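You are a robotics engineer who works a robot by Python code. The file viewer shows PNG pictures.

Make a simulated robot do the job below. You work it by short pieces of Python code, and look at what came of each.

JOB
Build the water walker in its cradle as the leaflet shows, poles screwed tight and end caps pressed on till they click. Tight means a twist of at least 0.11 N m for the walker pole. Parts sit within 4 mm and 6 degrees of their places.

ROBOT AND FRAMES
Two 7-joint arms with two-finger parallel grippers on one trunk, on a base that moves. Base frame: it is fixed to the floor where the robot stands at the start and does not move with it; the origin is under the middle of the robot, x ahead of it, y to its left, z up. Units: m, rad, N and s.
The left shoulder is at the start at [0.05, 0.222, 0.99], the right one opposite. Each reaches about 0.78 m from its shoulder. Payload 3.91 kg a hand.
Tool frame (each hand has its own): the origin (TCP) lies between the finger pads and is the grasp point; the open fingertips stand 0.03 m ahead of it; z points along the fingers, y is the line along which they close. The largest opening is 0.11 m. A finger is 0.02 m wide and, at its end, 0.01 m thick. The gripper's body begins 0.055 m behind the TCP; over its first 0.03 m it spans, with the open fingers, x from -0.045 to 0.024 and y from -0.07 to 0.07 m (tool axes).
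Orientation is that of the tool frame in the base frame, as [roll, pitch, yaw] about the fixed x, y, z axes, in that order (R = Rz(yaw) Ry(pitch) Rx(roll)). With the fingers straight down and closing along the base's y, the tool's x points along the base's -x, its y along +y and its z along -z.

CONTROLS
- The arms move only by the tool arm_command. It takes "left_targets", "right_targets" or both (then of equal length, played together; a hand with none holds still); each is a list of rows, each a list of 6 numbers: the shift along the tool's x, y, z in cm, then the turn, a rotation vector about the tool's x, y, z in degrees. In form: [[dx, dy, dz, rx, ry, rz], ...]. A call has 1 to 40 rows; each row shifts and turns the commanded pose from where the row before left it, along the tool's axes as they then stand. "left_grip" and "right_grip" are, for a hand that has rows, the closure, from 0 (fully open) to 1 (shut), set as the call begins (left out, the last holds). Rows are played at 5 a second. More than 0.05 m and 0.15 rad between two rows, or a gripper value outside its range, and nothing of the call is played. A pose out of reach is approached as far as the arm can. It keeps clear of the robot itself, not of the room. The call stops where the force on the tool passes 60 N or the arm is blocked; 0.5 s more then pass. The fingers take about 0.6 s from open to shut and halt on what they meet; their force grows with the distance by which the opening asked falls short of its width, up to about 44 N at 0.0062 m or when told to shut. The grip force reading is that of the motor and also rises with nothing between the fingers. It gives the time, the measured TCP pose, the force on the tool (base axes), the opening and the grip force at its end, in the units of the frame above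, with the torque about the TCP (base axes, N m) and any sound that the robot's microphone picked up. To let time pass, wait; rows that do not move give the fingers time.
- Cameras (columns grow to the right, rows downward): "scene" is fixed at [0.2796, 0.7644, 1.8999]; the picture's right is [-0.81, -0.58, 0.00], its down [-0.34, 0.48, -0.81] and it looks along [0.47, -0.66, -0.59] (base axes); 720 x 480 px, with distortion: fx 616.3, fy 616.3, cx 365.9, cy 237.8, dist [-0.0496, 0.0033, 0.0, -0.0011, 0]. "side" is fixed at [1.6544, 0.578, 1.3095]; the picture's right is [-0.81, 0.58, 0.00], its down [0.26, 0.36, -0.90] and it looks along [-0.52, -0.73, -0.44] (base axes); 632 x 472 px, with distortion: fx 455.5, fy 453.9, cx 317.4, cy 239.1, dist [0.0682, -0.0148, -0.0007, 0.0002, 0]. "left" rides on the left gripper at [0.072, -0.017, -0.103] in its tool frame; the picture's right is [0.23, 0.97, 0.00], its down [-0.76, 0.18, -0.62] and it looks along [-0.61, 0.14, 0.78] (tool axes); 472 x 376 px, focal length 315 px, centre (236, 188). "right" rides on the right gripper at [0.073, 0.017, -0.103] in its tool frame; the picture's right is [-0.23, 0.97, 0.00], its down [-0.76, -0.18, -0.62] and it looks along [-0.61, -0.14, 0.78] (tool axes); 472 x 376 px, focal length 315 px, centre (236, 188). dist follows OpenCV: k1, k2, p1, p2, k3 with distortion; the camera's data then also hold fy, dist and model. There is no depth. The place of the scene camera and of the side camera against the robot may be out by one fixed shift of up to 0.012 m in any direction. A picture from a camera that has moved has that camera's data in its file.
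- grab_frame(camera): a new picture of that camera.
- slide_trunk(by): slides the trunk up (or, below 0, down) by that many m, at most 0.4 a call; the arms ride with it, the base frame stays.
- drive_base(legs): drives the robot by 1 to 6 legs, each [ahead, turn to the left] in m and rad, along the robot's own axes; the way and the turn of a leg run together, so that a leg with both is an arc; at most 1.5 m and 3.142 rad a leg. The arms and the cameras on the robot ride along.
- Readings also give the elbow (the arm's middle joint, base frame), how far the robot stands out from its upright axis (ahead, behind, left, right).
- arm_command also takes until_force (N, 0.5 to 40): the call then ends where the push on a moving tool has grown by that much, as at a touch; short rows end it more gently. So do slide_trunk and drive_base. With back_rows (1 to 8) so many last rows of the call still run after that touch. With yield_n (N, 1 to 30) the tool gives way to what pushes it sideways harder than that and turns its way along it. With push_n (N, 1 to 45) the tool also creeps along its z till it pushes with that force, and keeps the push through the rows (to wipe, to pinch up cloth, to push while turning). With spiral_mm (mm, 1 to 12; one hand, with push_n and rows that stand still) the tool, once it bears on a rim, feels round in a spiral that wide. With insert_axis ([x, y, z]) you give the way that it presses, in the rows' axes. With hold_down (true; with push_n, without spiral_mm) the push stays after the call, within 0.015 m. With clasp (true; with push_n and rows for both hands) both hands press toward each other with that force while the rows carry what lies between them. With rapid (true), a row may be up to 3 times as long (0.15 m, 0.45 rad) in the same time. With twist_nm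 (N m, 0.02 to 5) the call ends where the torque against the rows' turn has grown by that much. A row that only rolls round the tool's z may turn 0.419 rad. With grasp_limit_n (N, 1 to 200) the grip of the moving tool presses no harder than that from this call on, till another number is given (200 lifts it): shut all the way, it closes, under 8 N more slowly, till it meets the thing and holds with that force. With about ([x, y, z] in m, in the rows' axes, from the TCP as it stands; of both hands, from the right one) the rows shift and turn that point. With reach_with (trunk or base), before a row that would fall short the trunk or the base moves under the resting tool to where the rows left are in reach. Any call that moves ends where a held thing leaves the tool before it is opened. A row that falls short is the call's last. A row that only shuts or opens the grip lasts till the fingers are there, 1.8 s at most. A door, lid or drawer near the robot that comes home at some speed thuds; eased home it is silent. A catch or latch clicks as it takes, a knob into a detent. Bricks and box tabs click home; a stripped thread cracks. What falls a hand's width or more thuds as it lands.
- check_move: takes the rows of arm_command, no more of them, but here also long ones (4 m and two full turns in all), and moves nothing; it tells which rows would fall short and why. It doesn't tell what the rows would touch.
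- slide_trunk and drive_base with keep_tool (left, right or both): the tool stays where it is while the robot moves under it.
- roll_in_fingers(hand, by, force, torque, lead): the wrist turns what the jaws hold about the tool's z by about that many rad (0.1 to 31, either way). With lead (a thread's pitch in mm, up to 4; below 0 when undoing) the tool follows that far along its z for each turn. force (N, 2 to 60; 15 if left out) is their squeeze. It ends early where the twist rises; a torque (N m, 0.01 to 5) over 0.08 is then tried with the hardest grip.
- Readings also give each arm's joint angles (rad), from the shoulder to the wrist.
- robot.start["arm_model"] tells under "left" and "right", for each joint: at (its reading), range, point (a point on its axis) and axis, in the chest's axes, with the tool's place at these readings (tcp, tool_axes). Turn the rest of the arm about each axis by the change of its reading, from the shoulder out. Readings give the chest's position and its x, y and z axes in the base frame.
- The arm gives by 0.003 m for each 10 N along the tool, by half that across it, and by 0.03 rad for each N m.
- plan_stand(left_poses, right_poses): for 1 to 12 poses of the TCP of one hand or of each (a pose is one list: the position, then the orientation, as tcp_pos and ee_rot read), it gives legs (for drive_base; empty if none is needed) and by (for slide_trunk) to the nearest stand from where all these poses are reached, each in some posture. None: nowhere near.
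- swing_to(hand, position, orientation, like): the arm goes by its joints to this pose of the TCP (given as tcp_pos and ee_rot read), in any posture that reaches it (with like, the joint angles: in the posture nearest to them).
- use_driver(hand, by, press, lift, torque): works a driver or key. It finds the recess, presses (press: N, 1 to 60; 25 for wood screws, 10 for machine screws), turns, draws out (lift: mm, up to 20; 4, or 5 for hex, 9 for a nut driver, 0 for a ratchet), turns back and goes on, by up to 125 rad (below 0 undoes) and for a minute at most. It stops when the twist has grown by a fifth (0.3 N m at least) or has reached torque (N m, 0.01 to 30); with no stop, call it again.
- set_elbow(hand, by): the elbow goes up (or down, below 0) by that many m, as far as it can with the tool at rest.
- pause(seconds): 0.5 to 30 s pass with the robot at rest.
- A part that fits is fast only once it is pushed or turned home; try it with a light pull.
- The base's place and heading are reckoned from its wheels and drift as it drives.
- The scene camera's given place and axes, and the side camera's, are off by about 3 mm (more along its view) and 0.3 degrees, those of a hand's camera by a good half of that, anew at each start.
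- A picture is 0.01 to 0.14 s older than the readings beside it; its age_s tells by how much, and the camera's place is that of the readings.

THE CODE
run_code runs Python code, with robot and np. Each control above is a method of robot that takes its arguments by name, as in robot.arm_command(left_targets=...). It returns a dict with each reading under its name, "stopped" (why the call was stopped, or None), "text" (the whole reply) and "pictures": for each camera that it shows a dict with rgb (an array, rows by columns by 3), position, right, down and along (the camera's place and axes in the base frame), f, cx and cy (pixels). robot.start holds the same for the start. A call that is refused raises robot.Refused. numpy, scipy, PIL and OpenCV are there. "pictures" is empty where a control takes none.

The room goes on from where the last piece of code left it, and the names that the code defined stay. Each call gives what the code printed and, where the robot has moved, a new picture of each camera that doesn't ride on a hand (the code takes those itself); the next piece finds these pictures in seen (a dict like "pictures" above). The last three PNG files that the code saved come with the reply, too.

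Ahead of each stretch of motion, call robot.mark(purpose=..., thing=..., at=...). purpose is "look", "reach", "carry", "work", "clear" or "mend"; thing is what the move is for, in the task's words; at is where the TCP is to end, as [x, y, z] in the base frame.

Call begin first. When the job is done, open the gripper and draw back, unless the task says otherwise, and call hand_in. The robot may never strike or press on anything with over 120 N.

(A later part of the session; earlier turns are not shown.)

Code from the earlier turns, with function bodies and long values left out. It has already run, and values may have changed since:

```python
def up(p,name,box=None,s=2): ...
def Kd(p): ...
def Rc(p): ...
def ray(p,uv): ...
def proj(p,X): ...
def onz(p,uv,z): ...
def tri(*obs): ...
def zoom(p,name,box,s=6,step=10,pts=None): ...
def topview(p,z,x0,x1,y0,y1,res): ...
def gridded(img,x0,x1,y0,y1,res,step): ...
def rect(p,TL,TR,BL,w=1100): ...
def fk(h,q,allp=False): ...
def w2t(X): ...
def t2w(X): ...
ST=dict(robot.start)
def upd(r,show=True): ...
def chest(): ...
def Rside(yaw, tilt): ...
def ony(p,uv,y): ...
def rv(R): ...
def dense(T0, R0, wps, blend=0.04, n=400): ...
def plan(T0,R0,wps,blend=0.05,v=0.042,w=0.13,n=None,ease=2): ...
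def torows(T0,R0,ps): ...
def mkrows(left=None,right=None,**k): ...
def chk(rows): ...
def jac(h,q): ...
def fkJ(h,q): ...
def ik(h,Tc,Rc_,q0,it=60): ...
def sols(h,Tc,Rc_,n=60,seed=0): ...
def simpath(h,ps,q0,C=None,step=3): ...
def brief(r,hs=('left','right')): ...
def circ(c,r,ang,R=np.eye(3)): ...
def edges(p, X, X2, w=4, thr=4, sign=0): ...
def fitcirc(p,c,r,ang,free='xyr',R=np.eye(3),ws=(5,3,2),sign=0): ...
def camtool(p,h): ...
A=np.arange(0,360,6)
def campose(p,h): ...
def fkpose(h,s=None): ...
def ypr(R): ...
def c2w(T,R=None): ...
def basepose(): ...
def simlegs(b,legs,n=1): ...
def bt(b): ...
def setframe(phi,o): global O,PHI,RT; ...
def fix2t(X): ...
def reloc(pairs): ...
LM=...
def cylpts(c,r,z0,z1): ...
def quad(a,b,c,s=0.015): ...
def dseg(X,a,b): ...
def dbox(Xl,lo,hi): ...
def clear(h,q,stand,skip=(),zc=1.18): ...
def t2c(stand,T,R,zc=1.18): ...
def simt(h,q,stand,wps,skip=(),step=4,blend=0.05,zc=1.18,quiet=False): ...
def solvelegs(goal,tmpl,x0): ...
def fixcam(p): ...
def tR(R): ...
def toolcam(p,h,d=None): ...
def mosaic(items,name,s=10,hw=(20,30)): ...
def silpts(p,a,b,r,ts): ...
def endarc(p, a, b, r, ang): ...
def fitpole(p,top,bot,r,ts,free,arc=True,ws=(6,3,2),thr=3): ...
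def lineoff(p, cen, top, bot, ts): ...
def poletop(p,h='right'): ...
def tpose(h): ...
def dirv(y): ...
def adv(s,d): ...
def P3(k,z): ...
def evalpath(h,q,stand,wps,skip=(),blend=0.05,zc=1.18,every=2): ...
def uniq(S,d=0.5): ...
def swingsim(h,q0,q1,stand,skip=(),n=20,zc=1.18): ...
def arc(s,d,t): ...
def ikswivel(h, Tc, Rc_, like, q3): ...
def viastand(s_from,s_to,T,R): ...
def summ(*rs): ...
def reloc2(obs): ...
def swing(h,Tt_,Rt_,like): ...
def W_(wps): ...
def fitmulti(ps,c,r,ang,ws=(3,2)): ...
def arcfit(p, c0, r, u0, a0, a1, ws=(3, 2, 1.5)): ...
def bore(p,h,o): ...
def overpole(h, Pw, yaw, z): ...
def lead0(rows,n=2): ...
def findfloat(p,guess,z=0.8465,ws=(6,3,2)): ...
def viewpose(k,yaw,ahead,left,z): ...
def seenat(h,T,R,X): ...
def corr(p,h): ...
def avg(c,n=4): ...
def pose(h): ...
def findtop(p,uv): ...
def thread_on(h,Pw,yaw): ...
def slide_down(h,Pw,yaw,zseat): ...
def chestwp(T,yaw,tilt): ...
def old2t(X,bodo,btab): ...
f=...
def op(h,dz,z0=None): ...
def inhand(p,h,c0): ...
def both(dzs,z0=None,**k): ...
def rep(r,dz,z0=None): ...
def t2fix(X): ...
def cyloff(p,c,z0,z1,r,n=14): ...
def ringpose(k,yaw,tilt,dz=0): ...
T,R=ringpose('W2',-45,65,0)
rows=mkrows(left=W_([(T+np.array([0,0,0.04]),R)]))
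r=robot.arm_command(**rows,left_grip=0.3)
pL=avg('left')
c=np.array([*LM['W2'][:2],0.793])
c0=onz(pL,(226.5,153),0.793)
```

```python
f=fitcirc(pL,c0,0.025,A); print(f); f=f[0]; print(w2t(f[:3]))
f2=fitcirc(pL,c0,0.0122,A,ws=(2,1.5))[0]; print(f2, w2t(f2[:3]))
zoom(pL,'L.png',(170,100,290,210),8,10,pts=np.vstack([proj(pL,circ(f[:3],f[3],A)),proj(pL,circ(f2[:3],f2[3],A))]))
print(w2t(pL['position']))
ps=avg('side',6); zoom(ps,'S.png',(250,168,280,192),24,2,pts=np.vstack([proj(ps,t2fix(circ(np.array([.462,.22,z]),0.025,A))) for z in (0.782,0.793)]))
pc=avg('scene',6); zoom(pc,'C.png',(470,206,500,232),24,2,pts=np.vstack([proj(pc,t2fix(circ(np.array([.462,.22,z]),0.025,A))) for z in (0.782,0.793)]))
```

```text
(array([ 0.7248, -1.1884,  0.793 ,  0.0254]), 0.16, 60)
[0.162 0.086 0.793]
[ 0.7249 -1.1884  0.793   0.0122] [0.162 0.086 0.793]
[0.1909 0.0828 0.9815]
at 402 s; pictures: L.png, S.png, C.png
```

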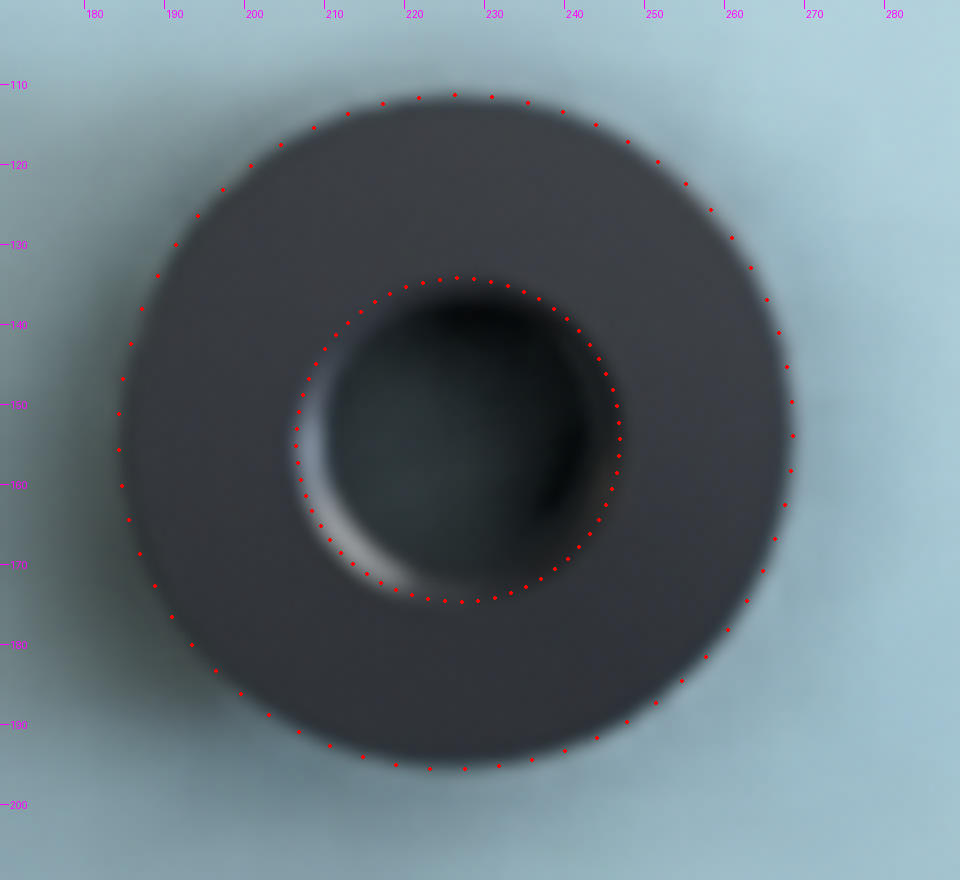

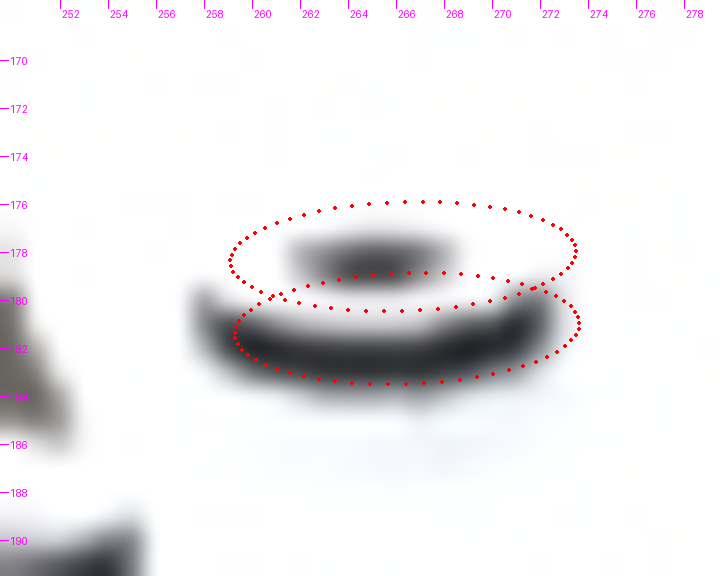

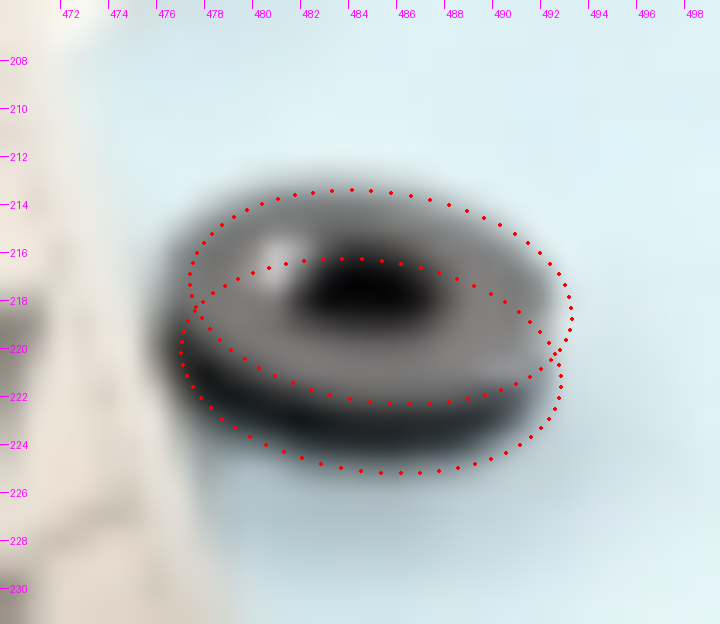

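```python
LM['W2']=w2t(f[:3]).copy()
R=Rside(-45,65)
T=np.array([*LM['W2'][:2],0.8150])-0.0075*dirv(-45)
robot.mark(purpose='reach',thing='black ring',at=[float(x) for x in t2w(T)])
rows=mkrows(left=W_([(T,R)]),v=0.012)
print(np.round(rows['left_targets'],2))
r=robot.arm_command(**rows,until_force=5); upd(r,False); brief(r,('left',)); print(r['stopped'])
print(T, tpose('left'))
pL=avg('left')
f=fitcirc(pL,t2w(LM['W2']),0.0254,A)[0]; print(w2t(f[:3]),f[3])
up(pL,'L.png')
```

```text
[[-0.19  0.    0.27  0.01 -0.03 -0.  ]
 [-0.38  0.    0.55  0.02 -0.06 -0.01]
 [-0.57  0.01  0.82  0.03 -0.09 -0.01]
 [-0.57  0.01  0.82  0.03 -0.09 -0.01]
 [-0.38  0.    0.55  0.02 -0.06 -0.01]
 [-0.19  0.    0.27  0.01 -0.03 -0.  ]]
t: 404.3
left_tcp_pos: [0.719, -1.1834, 0.8147]
left_ee_rot: [3.14, -0.433, -0.844]
left_contact_force: [1.1, 1.4, 0.8]
left_moment: [0.0, -0.02, -0.03]
left_grip_width: 0.0773
left_grasp_force: 0.1
left_joint angles: [1.251, 0.169, -1.662, 0.438, 1.258, -0.881, -2.395]
left_elbow: [0.611, -0.8571, 1.0849]
left joints allow a turn about the tool's z of: [0.524, -5.411]
robot x, y, heading: [0.2431, -0.6577, -1.147]
stands out: [0.71, 0.293, 0.311, 0.496]
chest position: [0.2442, -0.6605, 1.1794]
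None
[0.1567 0.0913 0.815 ] (array([0.1556, 0.0906, 0.8142]), array([[ 0.641 , -0.7084,  0.2956],
       [-0.643 , -0.7059, -0.2972],
       [ 0.4192,  0.0004, -0.9079]]))
[0.1614 0.0852 0.793 ] 0.025413920845386108
at 404 s; pictures: scene, side, L.png
```

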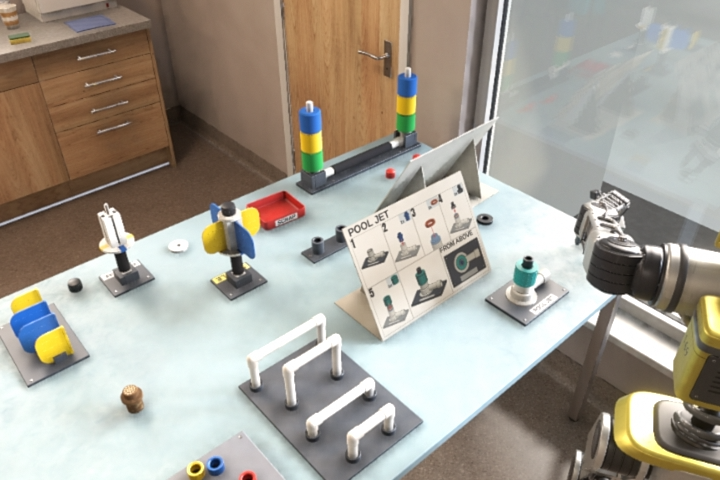

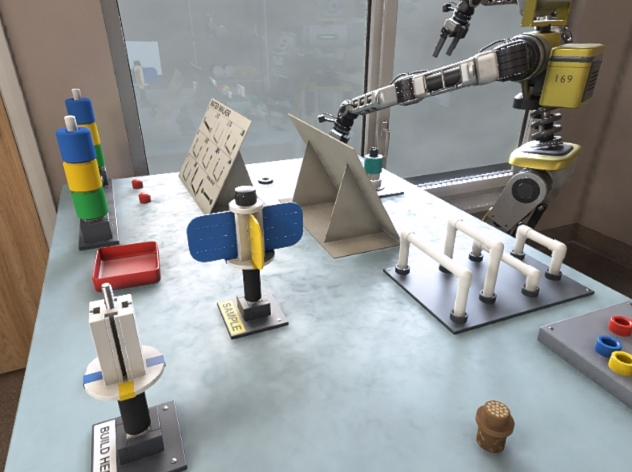

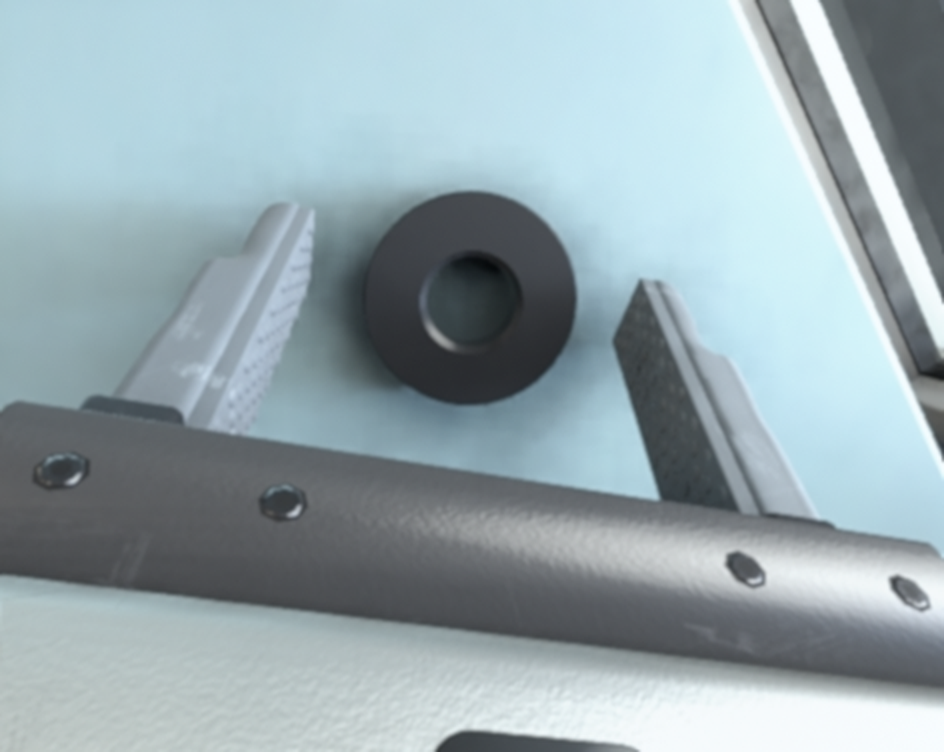

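```python
r=robot.arm_command(left_targets=[[0]*6],left_grip=1.0,grasp_limit_n=30); upd(r,False); brief(r,('left',))
pL=avg('left'); pLg=pL
f=fitcirc(pL,t2w(LM['W2']),0.0254,A)[0]; print(w2t(f[:3]),f[3])
Tg,Rg=pose('left'); ringL=Rg.T@(f[:3]-Tg); axL=Rg.T@np.array([0,0,1.]); print(ringL,axL)
if 0.044<r['left_grip_width']<0.054:
    Tt,Rt=chestwp((0.45,0.22,0),10,65)
    robot.mark(purpose='carry',thing='black ring',at=[float(x) for x in t2w(P3('W',1.095))])
    T0,R0=tpose('left')
    rows=mkrows(left=W_([(T0+np.array([0,0,0.07]),R0),(Tt,Rt)]))
    r=robot.arm_command(**rows); upd(r,False); brief(r,('left',)); print(r['stopped'])
    pL=avg('left'); Tg,Rg=pose('left')
    zoom(pL,'L.png',(120,40,360,230),4,20,pts=proj(pL,circ(Tg+Rg@ringL,0.0254,A)))
```

```text
t: 405.4
left_tcp_pos: [0.7201, -1.1833, 0.8138]
left_ee_rot: [3.14, -0.433, -0.838]
left_contact_force: [0.6, -0.2, 0.3]
left_mean force: [-0.01, 0.05, 0.1]
left_moment: [-0.01, 0.01, 0.02]
left_grip_width: 0.0498
left_grasp_force: 28.5
left_joint angles: [1.25, 0.162, -1.658, 0.424, 1.26, -0.881, -2.398]
left_elbow: [0.6084, -0.8588, 1.082]
left joints allow a turn about the tool's z of: [0.524, -5.411]
robot x, y, heading: [0.2431, -0.6577, -1.147]
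stands out: [0.71, 0.293, 0.308, 0.496]
chest position: [0.2443, -0.6604, 1.1795]
[0.1616 0.0858 0.793 ] 0.02530626867122131
[-0.0017 -0.0005  0.0225] [ 0.4184  0.0022 -0.9083]
t: 408.4
left_tcp_pos: [0.6276, -0.9838, 1.1795]
left_ee_rot: [-3.136, -0.437, -0.984]
left_contact_force: [0.8, 0.0, -0.1]
left_moment: [0.02, -0.03, -0.01]
left_grip_width: 0.0498
left_grasp_force: 28.3
left_joint angles: [1.99, 0.892, -1.482, 1.932, 1.553, -1.712, -1.953]
left_elbow: [0.7405, -0.6956, 1.2602]
left joints allow a turn about the tool's z of: [1.047, -4.887]
robot x, y, heading: [0.2431, -0.6577, -1.147]
stands out: [0.491, 0.293, 0.504, 0.496]
chest position: [0.2443, -0.6586, 1.1794]
None
at 408 s; pictures: scene, side, L.png
```

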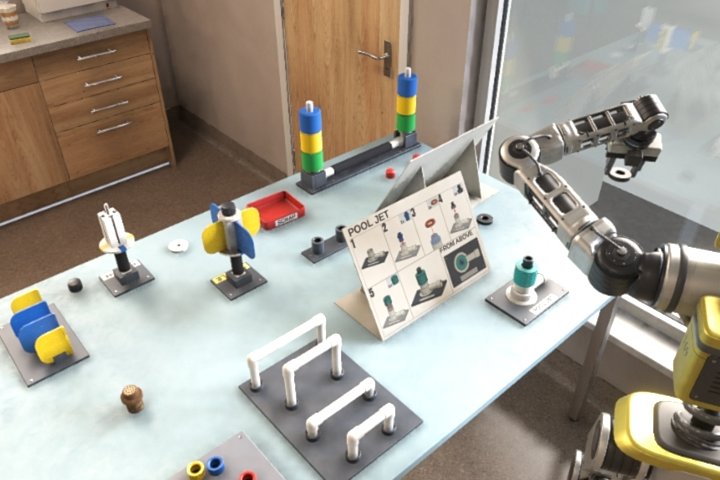

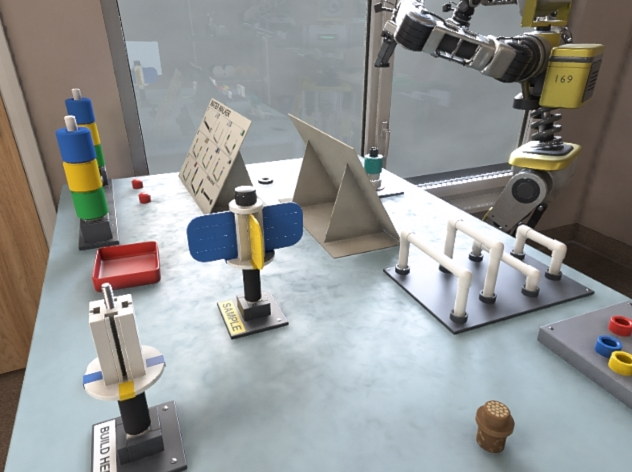

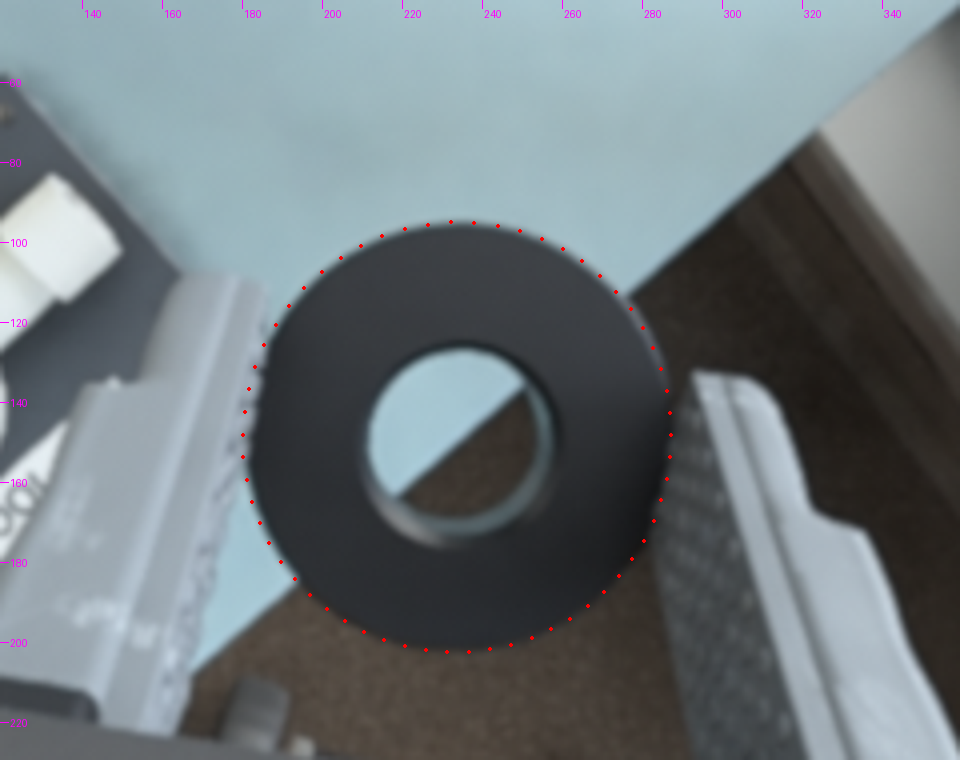

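```python
LM['W1']=np.array([0.465,0.222,0.793])
b=bt(basepose()); print(b)
for L in (0.13,0.15,0.17):
    lg=[[L,np.radians(90)]]
    e=simlegs(basepose(),lg); 
    print(L,e)
sB=np.array([-0.217,0.546,27.2])
for sB in ([-0.217,0.546,27.2],[-0.23,0.535,20],[-0.235,0.53,15]):
    T,R=ringpose('W1',-15,65,0)
    print(sB)
    wps=[viastand(b,np.array(sB),*tpose('right')),(T+np.array([0,0,0.12])-0.03*dirv(-15),R),(T,R)]
    print(wps[0][0])
    simt('right',ST['right_joint angles'],np.array(sB),wps)
```

```text
[ -0.3473   0.5882 -62.7617]
0.13 [[ 0.3536 -0.7005  0.4197]]
0.15 [[ 0.3704 -0.7069  0.4197]]
0.17 [[ 0.3872 -0.7133  0.4197]]
[-0.217, 0.546, 27.2]
[-0.7783  0.6966  1.1803]
   0 [ 2.54  0.79 -2.09  2.05  1.82 -1.35 -1.9 ] e 0.000 [ 0.18 -0.42  0.18] (0.184, 'leafJ/fing')
   4 [ 2.73  0.44 -1.93  2.22  2.16 -1.43 -1.06] e 0.000 [ 0.17 -0.33  0.25] (0.243, 'jet/fing')
   8 [ 2.95 -0.   -1.69  2.05  2.71 -1.47 -0.44] e 0.000 [ 0.11 -0.2   0.29] (0.273, 'jet/upper')
   12 [ 2.79 -0.4  -1.29  1.66  2.86 -1.62  0.45] e 0.000 [ 0.14 -0.09  0.25] (0.273, 'jet/upper')
   16 [ 2.77 -0.4  -1.06  1.69  2.86 -1.32  1.16] e 0.110 [ 0.14 -0.09  0.25] (0.273, 'jet/upper')
   20 [ 2.97 -0.4  -0.87  1.66  2.86 -0.93  1.84] e 0.195 [ 0.08 -0.09  0.27] (0.273, 'jet/upper')
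   24 [ 2.97 -0.4  -0.81  1.59  2.86 -0.77  2.39] e 0.297 [ 0.08 -0.09  0.27] (0.273, 'jet/upper')
   28 [ 2.97 -0.4  -0.83  1.75  2.86 -0.67  2.27] e 0.226 [ 0.08 -0.09  0.27] (0.273, 'jet/upper')
   32 [ 2.97 -0.4  -0.85  1.88  2.86 -0.8   1.96] e 0.130 [ 0.08 -0.09  0.27] (0.273, 'jet/upper')
   36 [ 2.67 -0.4  -1.08  2.14  2.86 -0.94  1.5 ] e 0.046 [ 0.16 -0.09  0.24] (0.273, 'jet/upper')
   40 [ 2.53 -0.25 -1.31  2.49  2.75 -0.95  1.15] e 0.000 [ 0.21 -0.13  0.24] (0.273, 'jet/upper')
   44 [ 2.95 -0.21 -2.11  2.51  2.86 -0.92 -0.15] e 0.089 [ 0.12 -0.14  0.28] (0.141, 'jet/fing')
   48 [ 2.97 -0.4  -2.57  2.51  2.69 -0.66 -0.7 ] e 0.139 [ 0.11 -0.1   0.26] (0.078, 'jet/fing')
   52 [ 2.47  1.82 -2.52  2.31  0.94 -1.68 -1.53] e 0.000 [ 0.02 -0.51 -0.06] (0.077, 'leafJ/fing')
   56 [ 2.26  1.49 -2.57  1.63  1.21 -1.   -2.11] e 0.000 [ 0.09 -0.52  0.01] (0.08, 'leafJ/body')
   60 [ 1.7   1.15 -2.55  1.2   1.52 -0.49 -2.14] e 0.000 [ 0.18 -0.49  0.  ] (0.092, 'leafWb/fing')
61 end [ 1.7   1.15 -2.55  1.2   1.52 -0.49 -2.14] elbow [ 0.18 -0.49  0.  ] maxerr 0.309 margin 0.00 jump 1.88 (0.067, 'jet/fing', 49)
[-0.23, 0.535, 20]
[-0.7759  0.6302  1.1803]
   0 [ 2.55  0.8  -2.09  2.05  1.82 -1.35 -1.91] e 0.000 [ 0.18 -0.42  0.18] (0.201, 'leafJ/fing')
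   4 [ 2.76  0.51 -1.93  2.29  2.16 -1.44 -1.09] e 0.000 [ 0.16 -0.35  0.25] (0.238, 'jet/fing')
   8 [ 2.97  0.12 -1.62  2.19  2.73 -1.46 -0.44] e 0.000 [ 0.1  -0.24  0.29] (0.302, 'jet/upper')
   12 [ 2.76 -0.33 -1.14  1.86  2.86 -1.58  0.54] e 0.000 [ 0.14 -0.11  0.26] (0.302, 'jet/upper')
   16 [ 2.82 -0.4  -0.89  1.78  2.86 -1.31  1.2 ] e 0.094 [ 0.12 -0.09  0.26] (0.302, 'jet/upper')
   20 [ 2.97 -0.4  -0.72  1.74  2.86 -0.94  1.83] e 0.177 [ 0.08 -0.09  0.27] (0.302, 'jet/upper')
   24 [ 2.97 -0.4  -0.65  1.65  2.86 -0.81  2.35] e 0.280 [ 0.08 -0.09  0.27] (0.302, 'jet/upper')
   28 [ 2.97 -0.4  -0.7   1.84  2.86 -0.73  2.14] e 0.192 [ 0.08 -0.09  0.27] (0.302, 'jet/upper')
   32 [ 2.97 -0.4  -0.74  1.98  2.86 -0.85  1.81] e 0.105 [ 0.08 -0.09  0.27] (0.302, 'jet/upper')
   36 [ 2.67 -0.4  -1.04  2.25  2.86 -0.98  1.34] e 0.022 [ 0.16 -0.09  0.24] (0.302, 'jet/upper')
   40 [ 2.67 -0.17 -1.41  2.51  2.81 -1.03  0.74] e 0.031 [ 0.18 -0.15  0.26] (0.266, 'jet/fing')
   44 [ 2.97 -0.26 -2.53  2.51  2.76 -0.75 -0.68] e 0.082 [ 0.12 -0.14  0.28] (0.085, 'jet/fing')
   48 [ 2.42  1.21 -2.57  2.51  1.3  -1.57 -0.76] e 0.014 [ 0.14 -0.5   0.08] (0.064, 'jet/fing')
   52 [ 2.3   1.33 -2.56  2.03  1.14 -1.25 -1.52] e 0.000 [ 0.12 -0.51  0.04] (0.073, 'leafJ/fing')
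   56 [ 1.89  1.04 -2.5   1.31  1.51 -0.71 -2.15] e 0.000 [ 0.21 -0.47  0.04] (0.084, 'leafJ/body')
60 end [ 1.57  0.89 -2.42  1.01  1.68 -0.53 -2.28] elbow [ 0.25 -0.45 -0.02] maxerr 0.280 margin 0.00 jump 1.18 (0.052, 'jet/fing', 47)
[-0.235, 0.53, 15]
[-0.772   0.5889  1.1803]
   0 [ 2.55  0.81 -2.09  2.05  1.82 -1.35 -1.91] e 0.000 [ 0.18 -0.42  0.18] (0.214, 'leafJ/fing')
   4 [ 2.78  0.57 -1.94  2.33  2.16 -1.44 -1.12] e 0.000 [ 0.15 -0.37  0.24] (0.241, 'jet/fing')
   8 [ 2.97  0.21 -1.56  2.28  2.74 -1.47 -0.43] e 0.000 [ 0.1  -0.26  0.29] (0.305, 'jet/fing')
   12 [ 2.72 -0.3  -1.02  1.97  2.86 -1.56  0.63] e 0.000 [ 0.15 -0.12  0.26] (0.32, 'jet/upper')
   16 [ 2.85 -0.4  -0.77  1.84  2.86 -1.29  1.25] e 0.088 [ 0.11 -0.09  0.26] (0.32, 'jet/upper')
   20 [ 2.97 -0.4  -0.61  1.8   2.86 -0.94  1.85] e 0.170 [ 0.08 -0.1   0.27] (0.32, 'jet/upper')
   24 [ 2.97 -0.4  -0.55  1.71  2.86 -0.81  2.34] e 0.268 [ 0.08 -0.1   0.27] (0.32, 'jet/upper')
   28 [ 2.97 -0.4  -0.6   1.9   2.86 -0.78  2.04] e 0.166 [ 0.08 -0.1   0.27] (0.32, 'jet/upper')
   32 [ 2.88 -0.4  -0.72  2.1   2.86 -0.9   1.67] e 0.086 [ 0.1  -0.09  0.26] (0.32, 'jet/upper')
   36 [ 2.67 -0.4  -1.03  2.35  2.86 -0.99  1.19] e 0.000 [ 0.16 -0.09  0.24] (0.32, 'jet/upper')
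   40 [ 2.89 -0.13 -1.63  2.51  2.86 -1.04  0.22] e 0.057 [ 0.13 -0.17  0.28] (0.232, 'jet/fing')
   44 [ 2.97 -0.23 -2.57  2.51  2.58 -0.69 -0.74] e 0.071 [ 0.12 -0.14  0.28] (0.082, 'jet/fing')
   48 [ 2.37  1.11 -2.57  2.39  1.24 -1.41 -0.95] e 0.000 [ 0.16 -0.48  0.09] (0.084, 'jet/fing')
   52 [ 2.16  1.05 -2.54  1.78  1.29 -1.   -1.66] e 0.000 [ 0.19 -0.47  0.07] (0.078, 'leafJ/fing')
   56 [ 1.65  0.8  -2.39  1.05  1.67 -0.64 -2.27] e 0.000 [ 0.27 -0.43  0.  ] (0.092, 'leafJ/body')
59 end [ 1.49  0.73 -2.33  0.85  1.76 -0.59 -2.38] elbow [ 0.28 -0.41 -0.03] maxerr 0.268 margin 0.00 jump 1.04 (0.059, 'jet/fing', 46)
at 408 s; pictures: none, as the robot has not moved
```

```python
def cw(s,T,yaw,tilt,zc=1.18):
    a=np.radians(s[2]); Rz=np.array([[np.cos(a),-np.sin(a),0],[np.sin(a),np.cos(a),0],[0,0,1]])
    return np.array([s[0],s[1],zc])+Rz@np.array(T,float), Rside(s[2]+yaw,tilt)
for L,th in ((0.13,90),(0.15,90),(0.14,80),(0.15,75)):
    e=simlegs(basepose(),[[L,np.radians(th)]])[-1]; sB=bt(e)
    T,R=ringpose('W1',-15,65,0)
    print(L,th,sB)
    wps=[cw(sB,(0.43,-0.2,0),-5,65),(T+np.array([0,0,0.2])-0.05*dirv(-15),R),(T,R)]
    print(wps[0][0])
    simt('right',ST['right_joint angles'],np.array(sB),wps)
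```

```text
0.13 90 [-0.2359  0.5525 27.2383]
[0.238  0.5715 1.18  ]
   0 [ 2.53  0.85 -2.12  2.03  1.8  -1.35 -1.99] e 0.000 [ 0.18 -0.43  0.17] (0.181, 'leafJ/fing')
   4 [ 2.56  1.22 -2.32  2.06  1.54 -1.4  -2.05] e 0.000 [ 0.13 -0.5   0.09] (0.11, 'leafJ/fing')
   8 [ 2.53  1.5  -2.44  1.83  1.31 -1.37 -2.21] e 0.000 [ 0.08 -0.52  0.02] (0.032, 'leafJ/fing')
   12 [ 2.19  1.38 -2.57  1.46  1.37 -0.91 -2.23] e 0.000 [ 0.11 -0.51  0.03] (0.085, 'leafJ/body')
   16 [ 1.63  1.1  -2.51  1.07  1.7  -0.48 -2.31] e 0.000 [ 0.2  -0.48 -0.01] (0.092, 'leafWb/fing')
17 end [ 1.63  1.1  -2.51  1.07  1.7  -0.48 -2.31] elbow [ 0.2  -0.48 -0.01] maxerr 0.000 margin 0.00 jump 0.18 (0.032, 'leafJ/fing', 8)
0.15 90 [-0.2187  0.547  27.2383]
[0.2551 0.566  1.18  ]
   0 [ 2.53  0.85 -2.12  2.03  1.8  -1.35 -1.99] e 0.000 [ 0.18 -0.43  0.17] (0.168, 'leafJ/fing')
   4 [ 2.56  1.22 -2.32  2.08  1.54 -1.41 -2.03] e 0.000 [ 0.12 -0.5   0.09] (0.101, 'leafJ/fing')
   8 [ 2.56  1.54 -2.44  1.89  1.28 -1.41 -2.19] e 0.000 [ 0.08 -0.52  0.01] (0.034, 'leafJ/fing')
   12 [ 2.23  1.44 -2.57  1.55  1.28 -0.95 -2.18] e 0.000 [ 0.1  -0.52  0.02] (0.085, 'leafJ/body')
   16 [ 1.69  1.14 -2.55  1.19  1.53 -0.49 -2.16] e 0.000 [ 0.18 -0.49 -0.  ] (0.092, 'leafWb/fing')
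17 end [ 1.69  1.14 -2.55  1.19  1.53 -0.49 -2.16] elbow [ 0.18 -0.49 -0.  ] maxerr 0.000 margin 0.00 jump 0.18 (0.034, 'leafJ/fing', 8)
0.14 80 [-0.2285  0.5383 17.2383]
[0.2415 0.4747 1.18  ]
   0 [ 2.52  0.84 -2.12  2.02  1.8  -1.34 -2.  ] e 0.000 [ 0.18 -0.43  0.17] (0.184, 'leafJ/fing')
   4 [ 2.42  1.07 -2.31  1.92  1.55 -1.27 -2.06] e 0.000 [ 0.16 -0.48  0.11] (0.091, 'leafJ/fing')
   8 [ 2.19  1.11 -2.41  1.55  1.47 -1.05 -2.15] e 0.000 [ 0.18 -0.48  0.07] (0.084, 'leafJ/fing')
   12 [ 1.68  0.91 -2.4   1.13  1.59 -0.63 -2.23] e 0.000 [ 0.24 -0.45  0.01] (0.092, 'leafJ/body')
15 end [ 1.52  0.83 -2.35  0.95  1.69 -0.57 -2.32] elbow [ 0.26 -0.43 -0.02] maxerr 0.000 margin 0.14 jump 0.14 (0.045, 'leafJ/fing', 6)
0.15 75 [-0.2211  0.5287 12.2383]
[0.2415 0.4243 1.18  ]
   0 [ 2.52  0.84 -2.12  2.01  1.79 -1.34 -2.  ] e 0.000 [ 0.18 -0.43  0.17] (0.191, 'leafJ/fing')
   4 [ 2.35  0.98 -2.3   1.84  1.56 -1.2  -2.06] e 0.000 [ 0.19 -0.46  0.12] (0.073, 'leafJ/fing')
   8 [ 2.01  0.93 -2.37  1.42  1.53 -0.92 -2.15] e 0.000 [ 0.23 -0.45  0.07] (0.086, 'leafJ/body')
   12 [ 1.54  0.72 -2.31  0.97  1.64 -0.62 -2.28] e 0.000 [ 0.28 -0.41 -0.02] (0.097, 'leafWb/fing')
14 end [ 1.49  0.7  -2.29  0.9   1.67 -0.6  -2.32] elbow [ 0.29 -0.4  -0.03] maxerr 0.000 margin 0.20 jump 0.14 (0.056, 'leafJ/fing', 5)
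at 408 s; pictures: none, as the robot has not moved
```

```python
for L,th in ((0.10,75),(0.09,80),(0.10,70)):
    e=simlegs(basepose(),[[L,np.radians(th)]])[-1]; sB=bt(e)
    T,R=ringpose('W1',-12,65,0)
    print(L,th,sB)
    wps=[cw(sB,(0.43,-0.2,0),-5,65),(T+np.array([0,0,0.2])-0.07*dirv(-12),R),(T,R)]
    simt('right',ST['right_joint angles'],np.array(sB),wps)
```

```text
0.1 75 [-0.2632  0.5485 12.2383]
   0 [ 2.52  0.84 -2.12  2.01  1.8  -1.34 -2.  ] e 0.000 [ 0.18 -0.43  0.17] (0.225, 'jet/fing')
   4 [ 2.35  0.99 -2.28  1.82  1.59 -1.2  -2.14] e 0.000 [ 0.18 -0.46  0.12] (0.114, 'leafJ/fing')
   8 [ 2.04  0.94 -2.33  1.35  1.6  -0.96 -2.32] e 0.000 [ 0.22 -0.45  0.07] (0.089, 'leafJ/fing')
   12 [ 1.49  0.68 -2.2   0.72  1.85 -0.7  -2.64] e 0.000 [ 0.29 -0.4  -0.03] (0.092, 'leafJ/body')
15 end [ 1.25  0.46 -2.02  0.18  2.04 -0.75 -2.99] elbow [ 0.31 -0.34 -0.09] maxerr 0.000 margin 0.01 jump 0.29 (0.066, 'leafJ/fing', 6)
0.09 80 [-0.2709  0.5561 17.2383]
   0 [ 2.52  0.84 -2.12  2.01  1.8  -1.34 -2.  ] e 0.000 [ 0.18 -0.43  0.17] (0.22, 'leafJ/fing')
   4 [ 2.42  1.07 -2.3   1.9   1.57 -1.26 -2.13] e 0.000 [ 0.16 -0.48  0.11] (0.131, 'leafJ/fing')
   8 [ 2.21  1.12 -2.38  1.51  1.53 -1.06 -2.31] e 0.000 [ 0.17 -0.48  0.07] (0.072, 'leafJ/fing')
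   12 [ 1.7   0.9  -2.33  0.99  1.75 -0.71 -2.51] e 0.000 [ 0.25 -0.45  0.01] (0.087, 'leafJ/body')
16 end [ 1.31  0.67 -2.11  0.42  2.04 -0.68 -2.88] elbow [ 0.28 -0.39 -0.07] maxerr 0.000 margin 0.12 jump 0.21 (0.058, 'leafJ/fing', 7)
0.1 70 [-0.2642  0.5445  7.2383]
   0 [ 2.51  0.83 -2.11  2.    1.8  -1.33 -2.  ] e 0.000 [ 0.18 -0.43  0.17] (0.207, 'wall/upper')
   4 [ 2.29  0.89 -2.26  1.75  1.62 -1.16 -2.15] e 0.000 [ 0.21 -0.44  0.12] (0.114, 'leafJ/fing')
   8 [ 1.94  0.77 -2.27  1.22  1.67 -0.94 -2.37] e 0.000 [ 0.26 -0.42  0.07] (0.091, 'leafJ/fing')
   12 [ 1.41  0.47 -2.1   0.45  1.91 -0.77 -2.79] e 0.000 [ 0.32 -0.34 -0.06] (0.093, 'leafJ/body')
15 end [ 1.22  0.3  -1.87  0.05  1.94 -0.79 -3.  ] elbow [ 0.31 -0.33 -0.09] maxerr 0.028 margin 0.00 jump 0.40 (0.075, 'leafJ/fing', 6)
at 408 s; pictures: none, as the robot has not moved
```

```python
ps=seen['side']; pc=seen['scene']
b=bt(basepose())
pts=np.vstack([circ(np.array([b[0],b[1],0.77]),r_,A) for r_ in (0.1,0.2)]+[np.array([[b[0],b[1],z] for z in np.arange(0.4,1.21,0.1)])])
zoom(ps,'S.png',(420,40,632,260),4,20,pts=proj(ps,t2fix(pts)))
zoom(pc,'C.png',(520,300,720,480),4,20,pts=proj(pc,t2fix(pts)))
```

```text
at 408 s; pictures: S.png, C.png
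```

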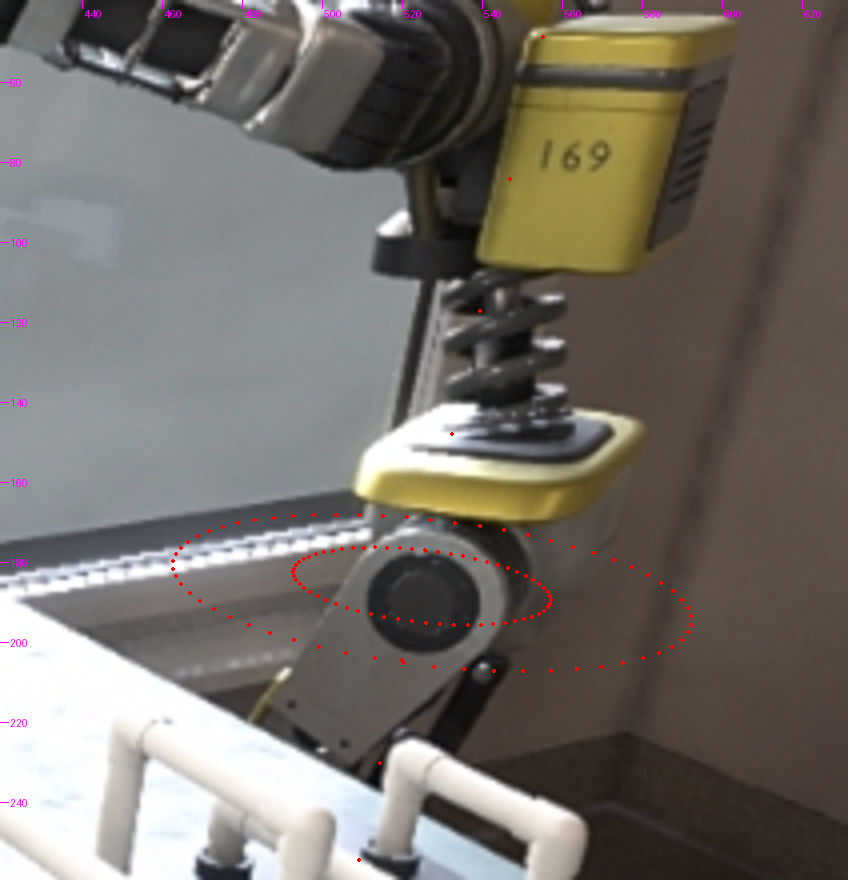

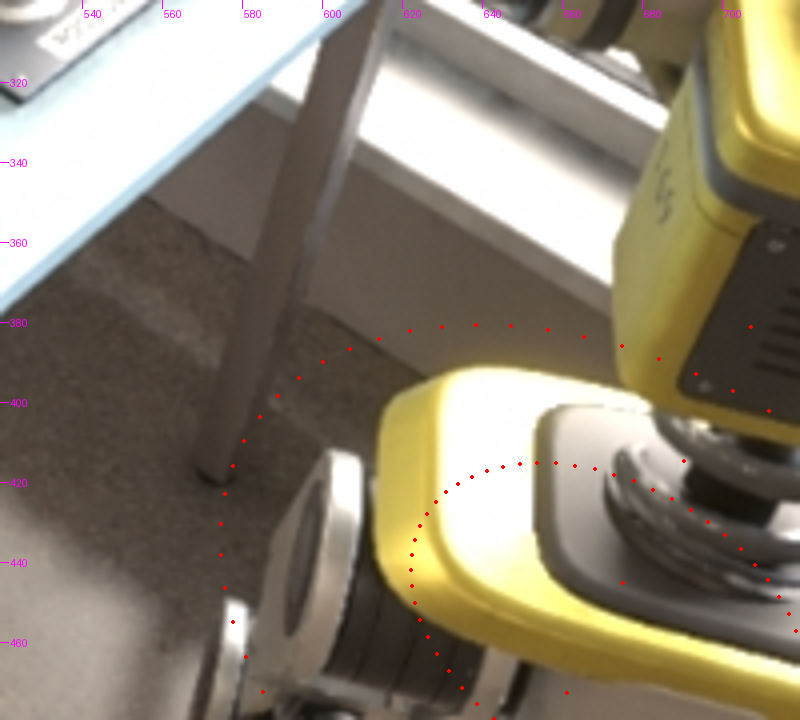

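```python
T,R=ringpose('W1',-15,65,0)
robot.mark(purpose='reach',thing='black ring',at=[float(x) for x in t2w(T)])
r=robot.drive_base(legs=[[0.13,float(np.radians(75))]]); upd(r,False); brief(r); print(r['stopped'])
print(bt(basepose()))
pL=avg('left'); pR=avg('right')
up(pL,'L.png'); up(pR,'R.png')
for nm,p in (('L',pL),('R',pR)):
    for k in ('JET','jTL','jTR','jBL','hp3','hp4','W1'):
        print(nm,k,np.round(proj(p,t2w(LM[k]))*2,1))
```

```text
t: 412.1
left_tcp_pos: [0.7681, -0.443, 1.18]
left_ee_rot: [-3.138, -0.439, 0.299]
left_contact_force: [1.1, -0.3, 0.2]
left_moment: [0.02, -0.01, 0.04]
left_grip_width: 0.0498
left_grasp_force: 28.8
left_joint angles: [2.007, 0.892, -1.504, 1.93, 1.56, -1.7, -1.955]
left_elbow: [0.5249, -0.2486, 1.265]
right_tcp_pos: [0.8047, -0.8569, 1.1798]
right_ee_rot: [3.14, -0.44, 0.049]
right_contact_force: [-0.1, -0.2, -0.7]
right_moment: [0.01, 0.02, 0.0]
right_grip_width: 0.0931
right_grasp_force: 0.1
right_joint angles: [2.522, 0.815, -2.096, 2.009, 1.815, -1.342, -1.995]
right_elbow: [0.589, -1.1157, 1.3523]
robot x, y, heading: [0.3507, -0.7143, 0.131]
stands out: [0.492, 0.293, 0.503, 0.497]
chest position: [0.3505, -0.7174, 1.1788]
None
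[-0.238   0.5354 10.8042]
L JET [[892.4 557.4]]
L jTL [[ 890.7 -372.2]]
L jTR [[1488.2  282. ]]
L jBL [[524.1 121.7]]
L hp3 [[ 500.2 -100. ]]
L hp4 [[268.2 310.7]]
L W1 [[1163.1  333.7]]
R JET [[496.3 361.6]]
R jTL [[-529.  -162.6]]
R jTR [[ 500.8 -371.2]]
R jBL [[ 44.1 219.3]]
R hp3 [[-99.3  90.6]]
R hp4 [[ 15.9 479.9]]
R W1 [[ 783.2 -142.4]]
at 412 s; pictures: scene, side, L.png, R.png
```

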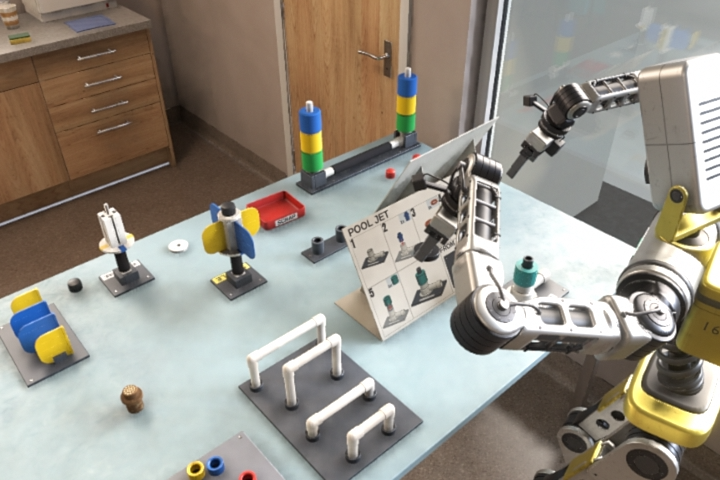

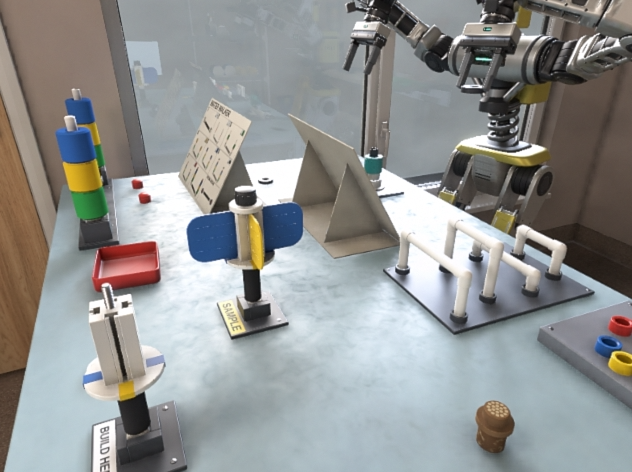

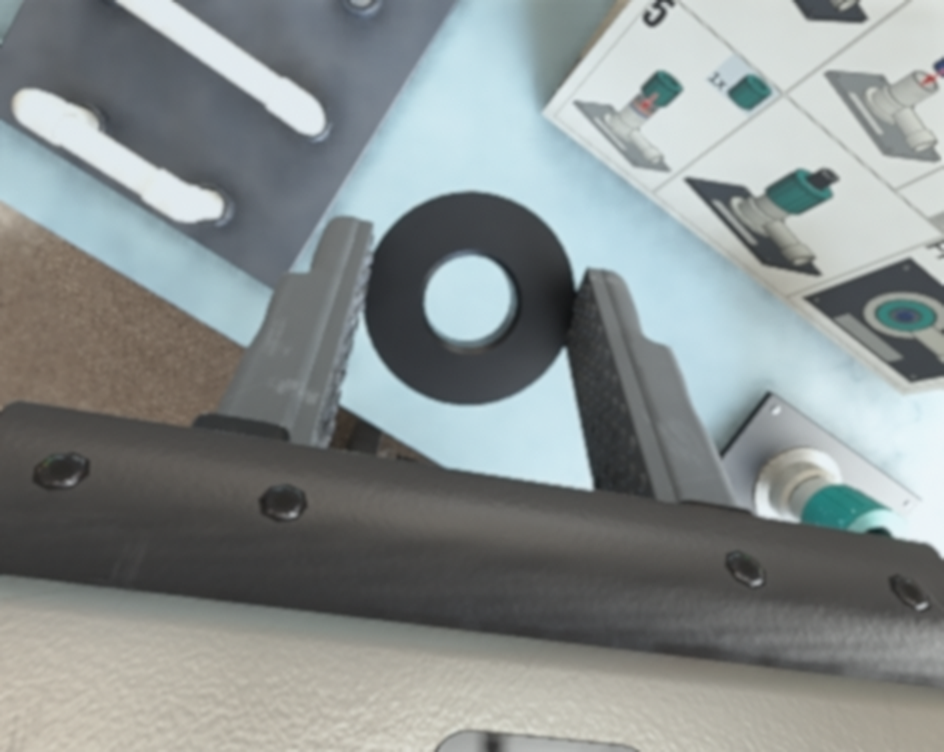

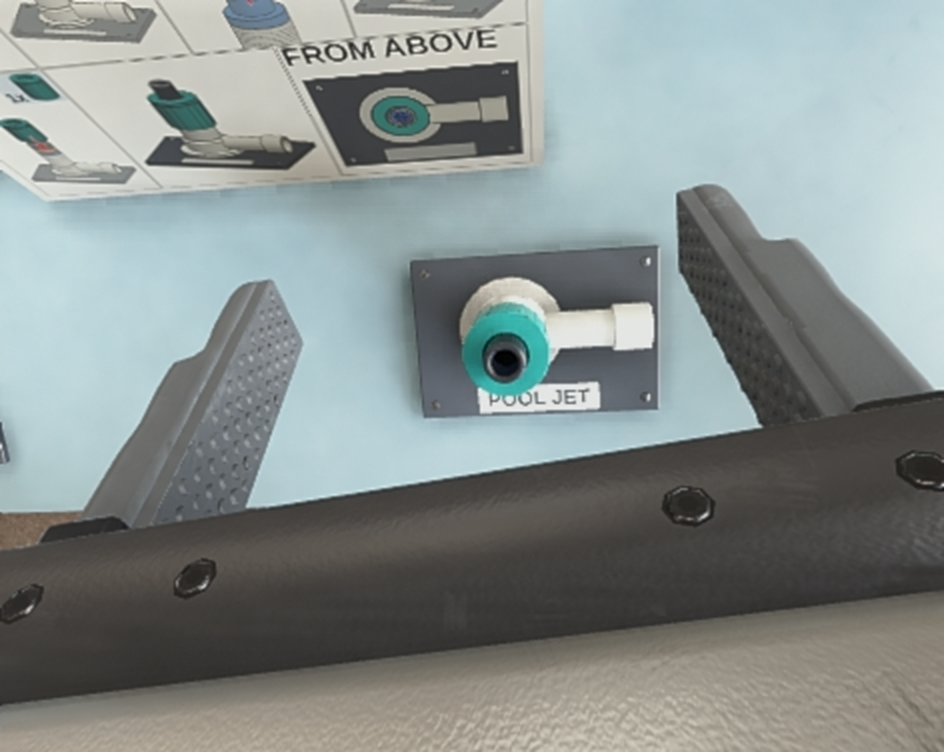

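```python
LM['jBR']=np.array([0.286,0.403,0.785])
reloc2([(pR,(253,180),LM['JET']),(pR,(272,82.5),LM['jBR']),(pR,(22,100.5),LM['jBL']),(pL,(271,57),LM['jBL']),(pR,(5,231),LM['hp4'])])
st=bt(basepose())
T,R=ringpose('W1',-15,65,0)
wps=[tpose('right'),(T+np.array([0,0,0.2])-0.07*dirv(-15),R),(T,R)]
simt('right',ST['right_joint angles'],st,wps)
Th=T+0.2*(np.array([0,0,0.2])-0.07*dirv(-15))
print(chk(mkrows(right=W_(wps[1:]))))
rows=mkrows(right=W_([wps[1],(Th,R)]))
```

```text
res [-1.9 -0.8  0.4  0.8  2.2  0.2  0.2 -1.1  0.9  0.6] shift [ 0.0055  0.0085 -0.0317] base [-0.2428  0.5264 12.6214]
   0 [ 2.51  0.83 -2.12  2.01  1.79 -1.33 -2.  ] e 0.000 [ 0.18 -0.43  0.17] (0.207, 'leafJ/fing')
   4 [ 2.36  0.97 -2.29  1.85  1.57 -1.21 -2.05] e 0.000 [ 0.19 -0.46  0.12] (0.098, 'leafJ/fing')
   8 [ 2.06  0.93 -2.36  1.46  1.53 -0.97 -2.14] e 0.000 [ 0.22 -0.45  0.08] (0.087, 'leafJ/fing')
   12 [ 1.58  0.72 -2.29  0.94  1.68 -0.67 -2.33] e 0.000 [ 0.28 -0.41 -0.01] (0.091, 'leafJ/body')
15 end [ 1.42  0.63 -2.21  0.7   1.79 -0.64 -2.48] elbow [ 0.3  -0.38 -0.05] maxerr 0.000 margin 0.20 jump 0.17 (0.063, 'leafJ/fing', 6)
15 rows: every row is in reach
True
at 412 s; pictures: scene, side
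```

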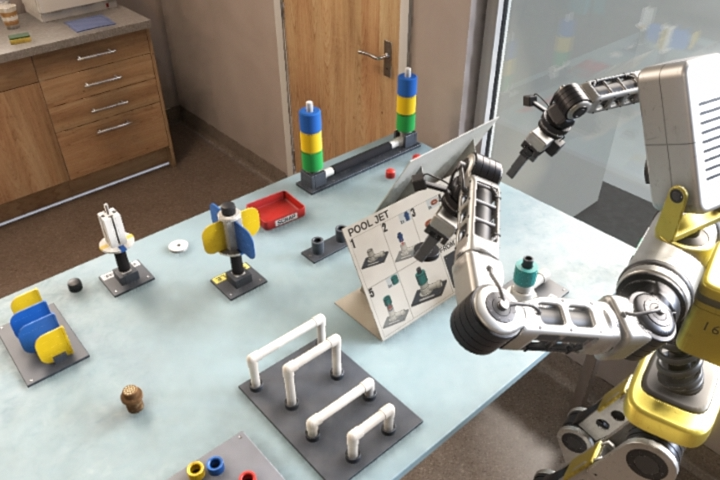

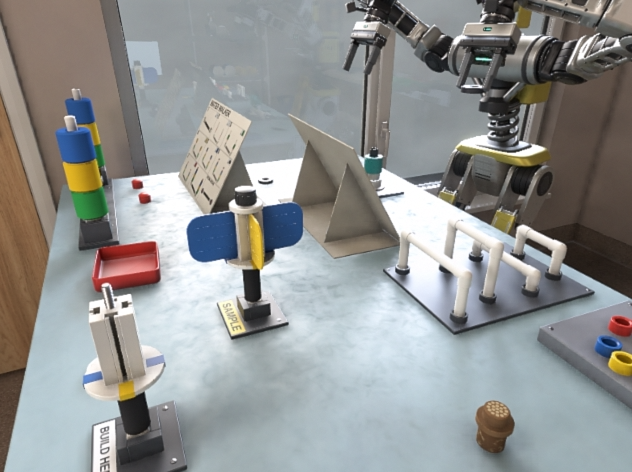

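```python
robot.mark(purpose='reach',thing='black ring',at=[float(x) for x in t2w(T)])
r=robot.arm_command(**rows,right_grip=0.3); upd(r,False); brief(r,('right',)); print(r['stopped'])
pR=avg('right')
c=np.array([*LM['W1'][:2],0.794])
zoom(pR,'R.png',(120,40,360,230),4,20,pts=proj(pR,circ(t2w(c),0.025,A)))
print(tpose('right'))
```

```text
t: 415.4
right_tcp_pos: [1.0084, -1.0746, 0.8561]
right_ee_rot: [3.14, -0.433, -0.341]
right_contact_force: [-0.1, 0.4, 0.2]
right_moment: [0.01, 0.0, -0.02]
right_grip_width: 0.0757
right_grasp_force: 0.1
right_joint angles: [1.527, 0.764, -2.124, 0.958, 1.552, -0.75, -2.327]
right_elbow: [0.6781, -1.0952, 1.1598]
right joints allow a turn about the tool's z of: [5.236, -0.698]
robot x, y, heading: [0.3508, -0.7143, 0.131]
stands out: [0.645, 0.293, 0.503, 0.494]
chest position: [0.351, -0.717, 1.1781]
None
(array([0.4434, 0.2295, 0.8565]), array([[ 0.8792, -0.253 ,  0.4038],
       [-0.2281, -0.9675, -0.1095],
       [ 0.4183,  0.0042, -0.9083]]))
at 415 s; pictures: scene, side, R.png
```

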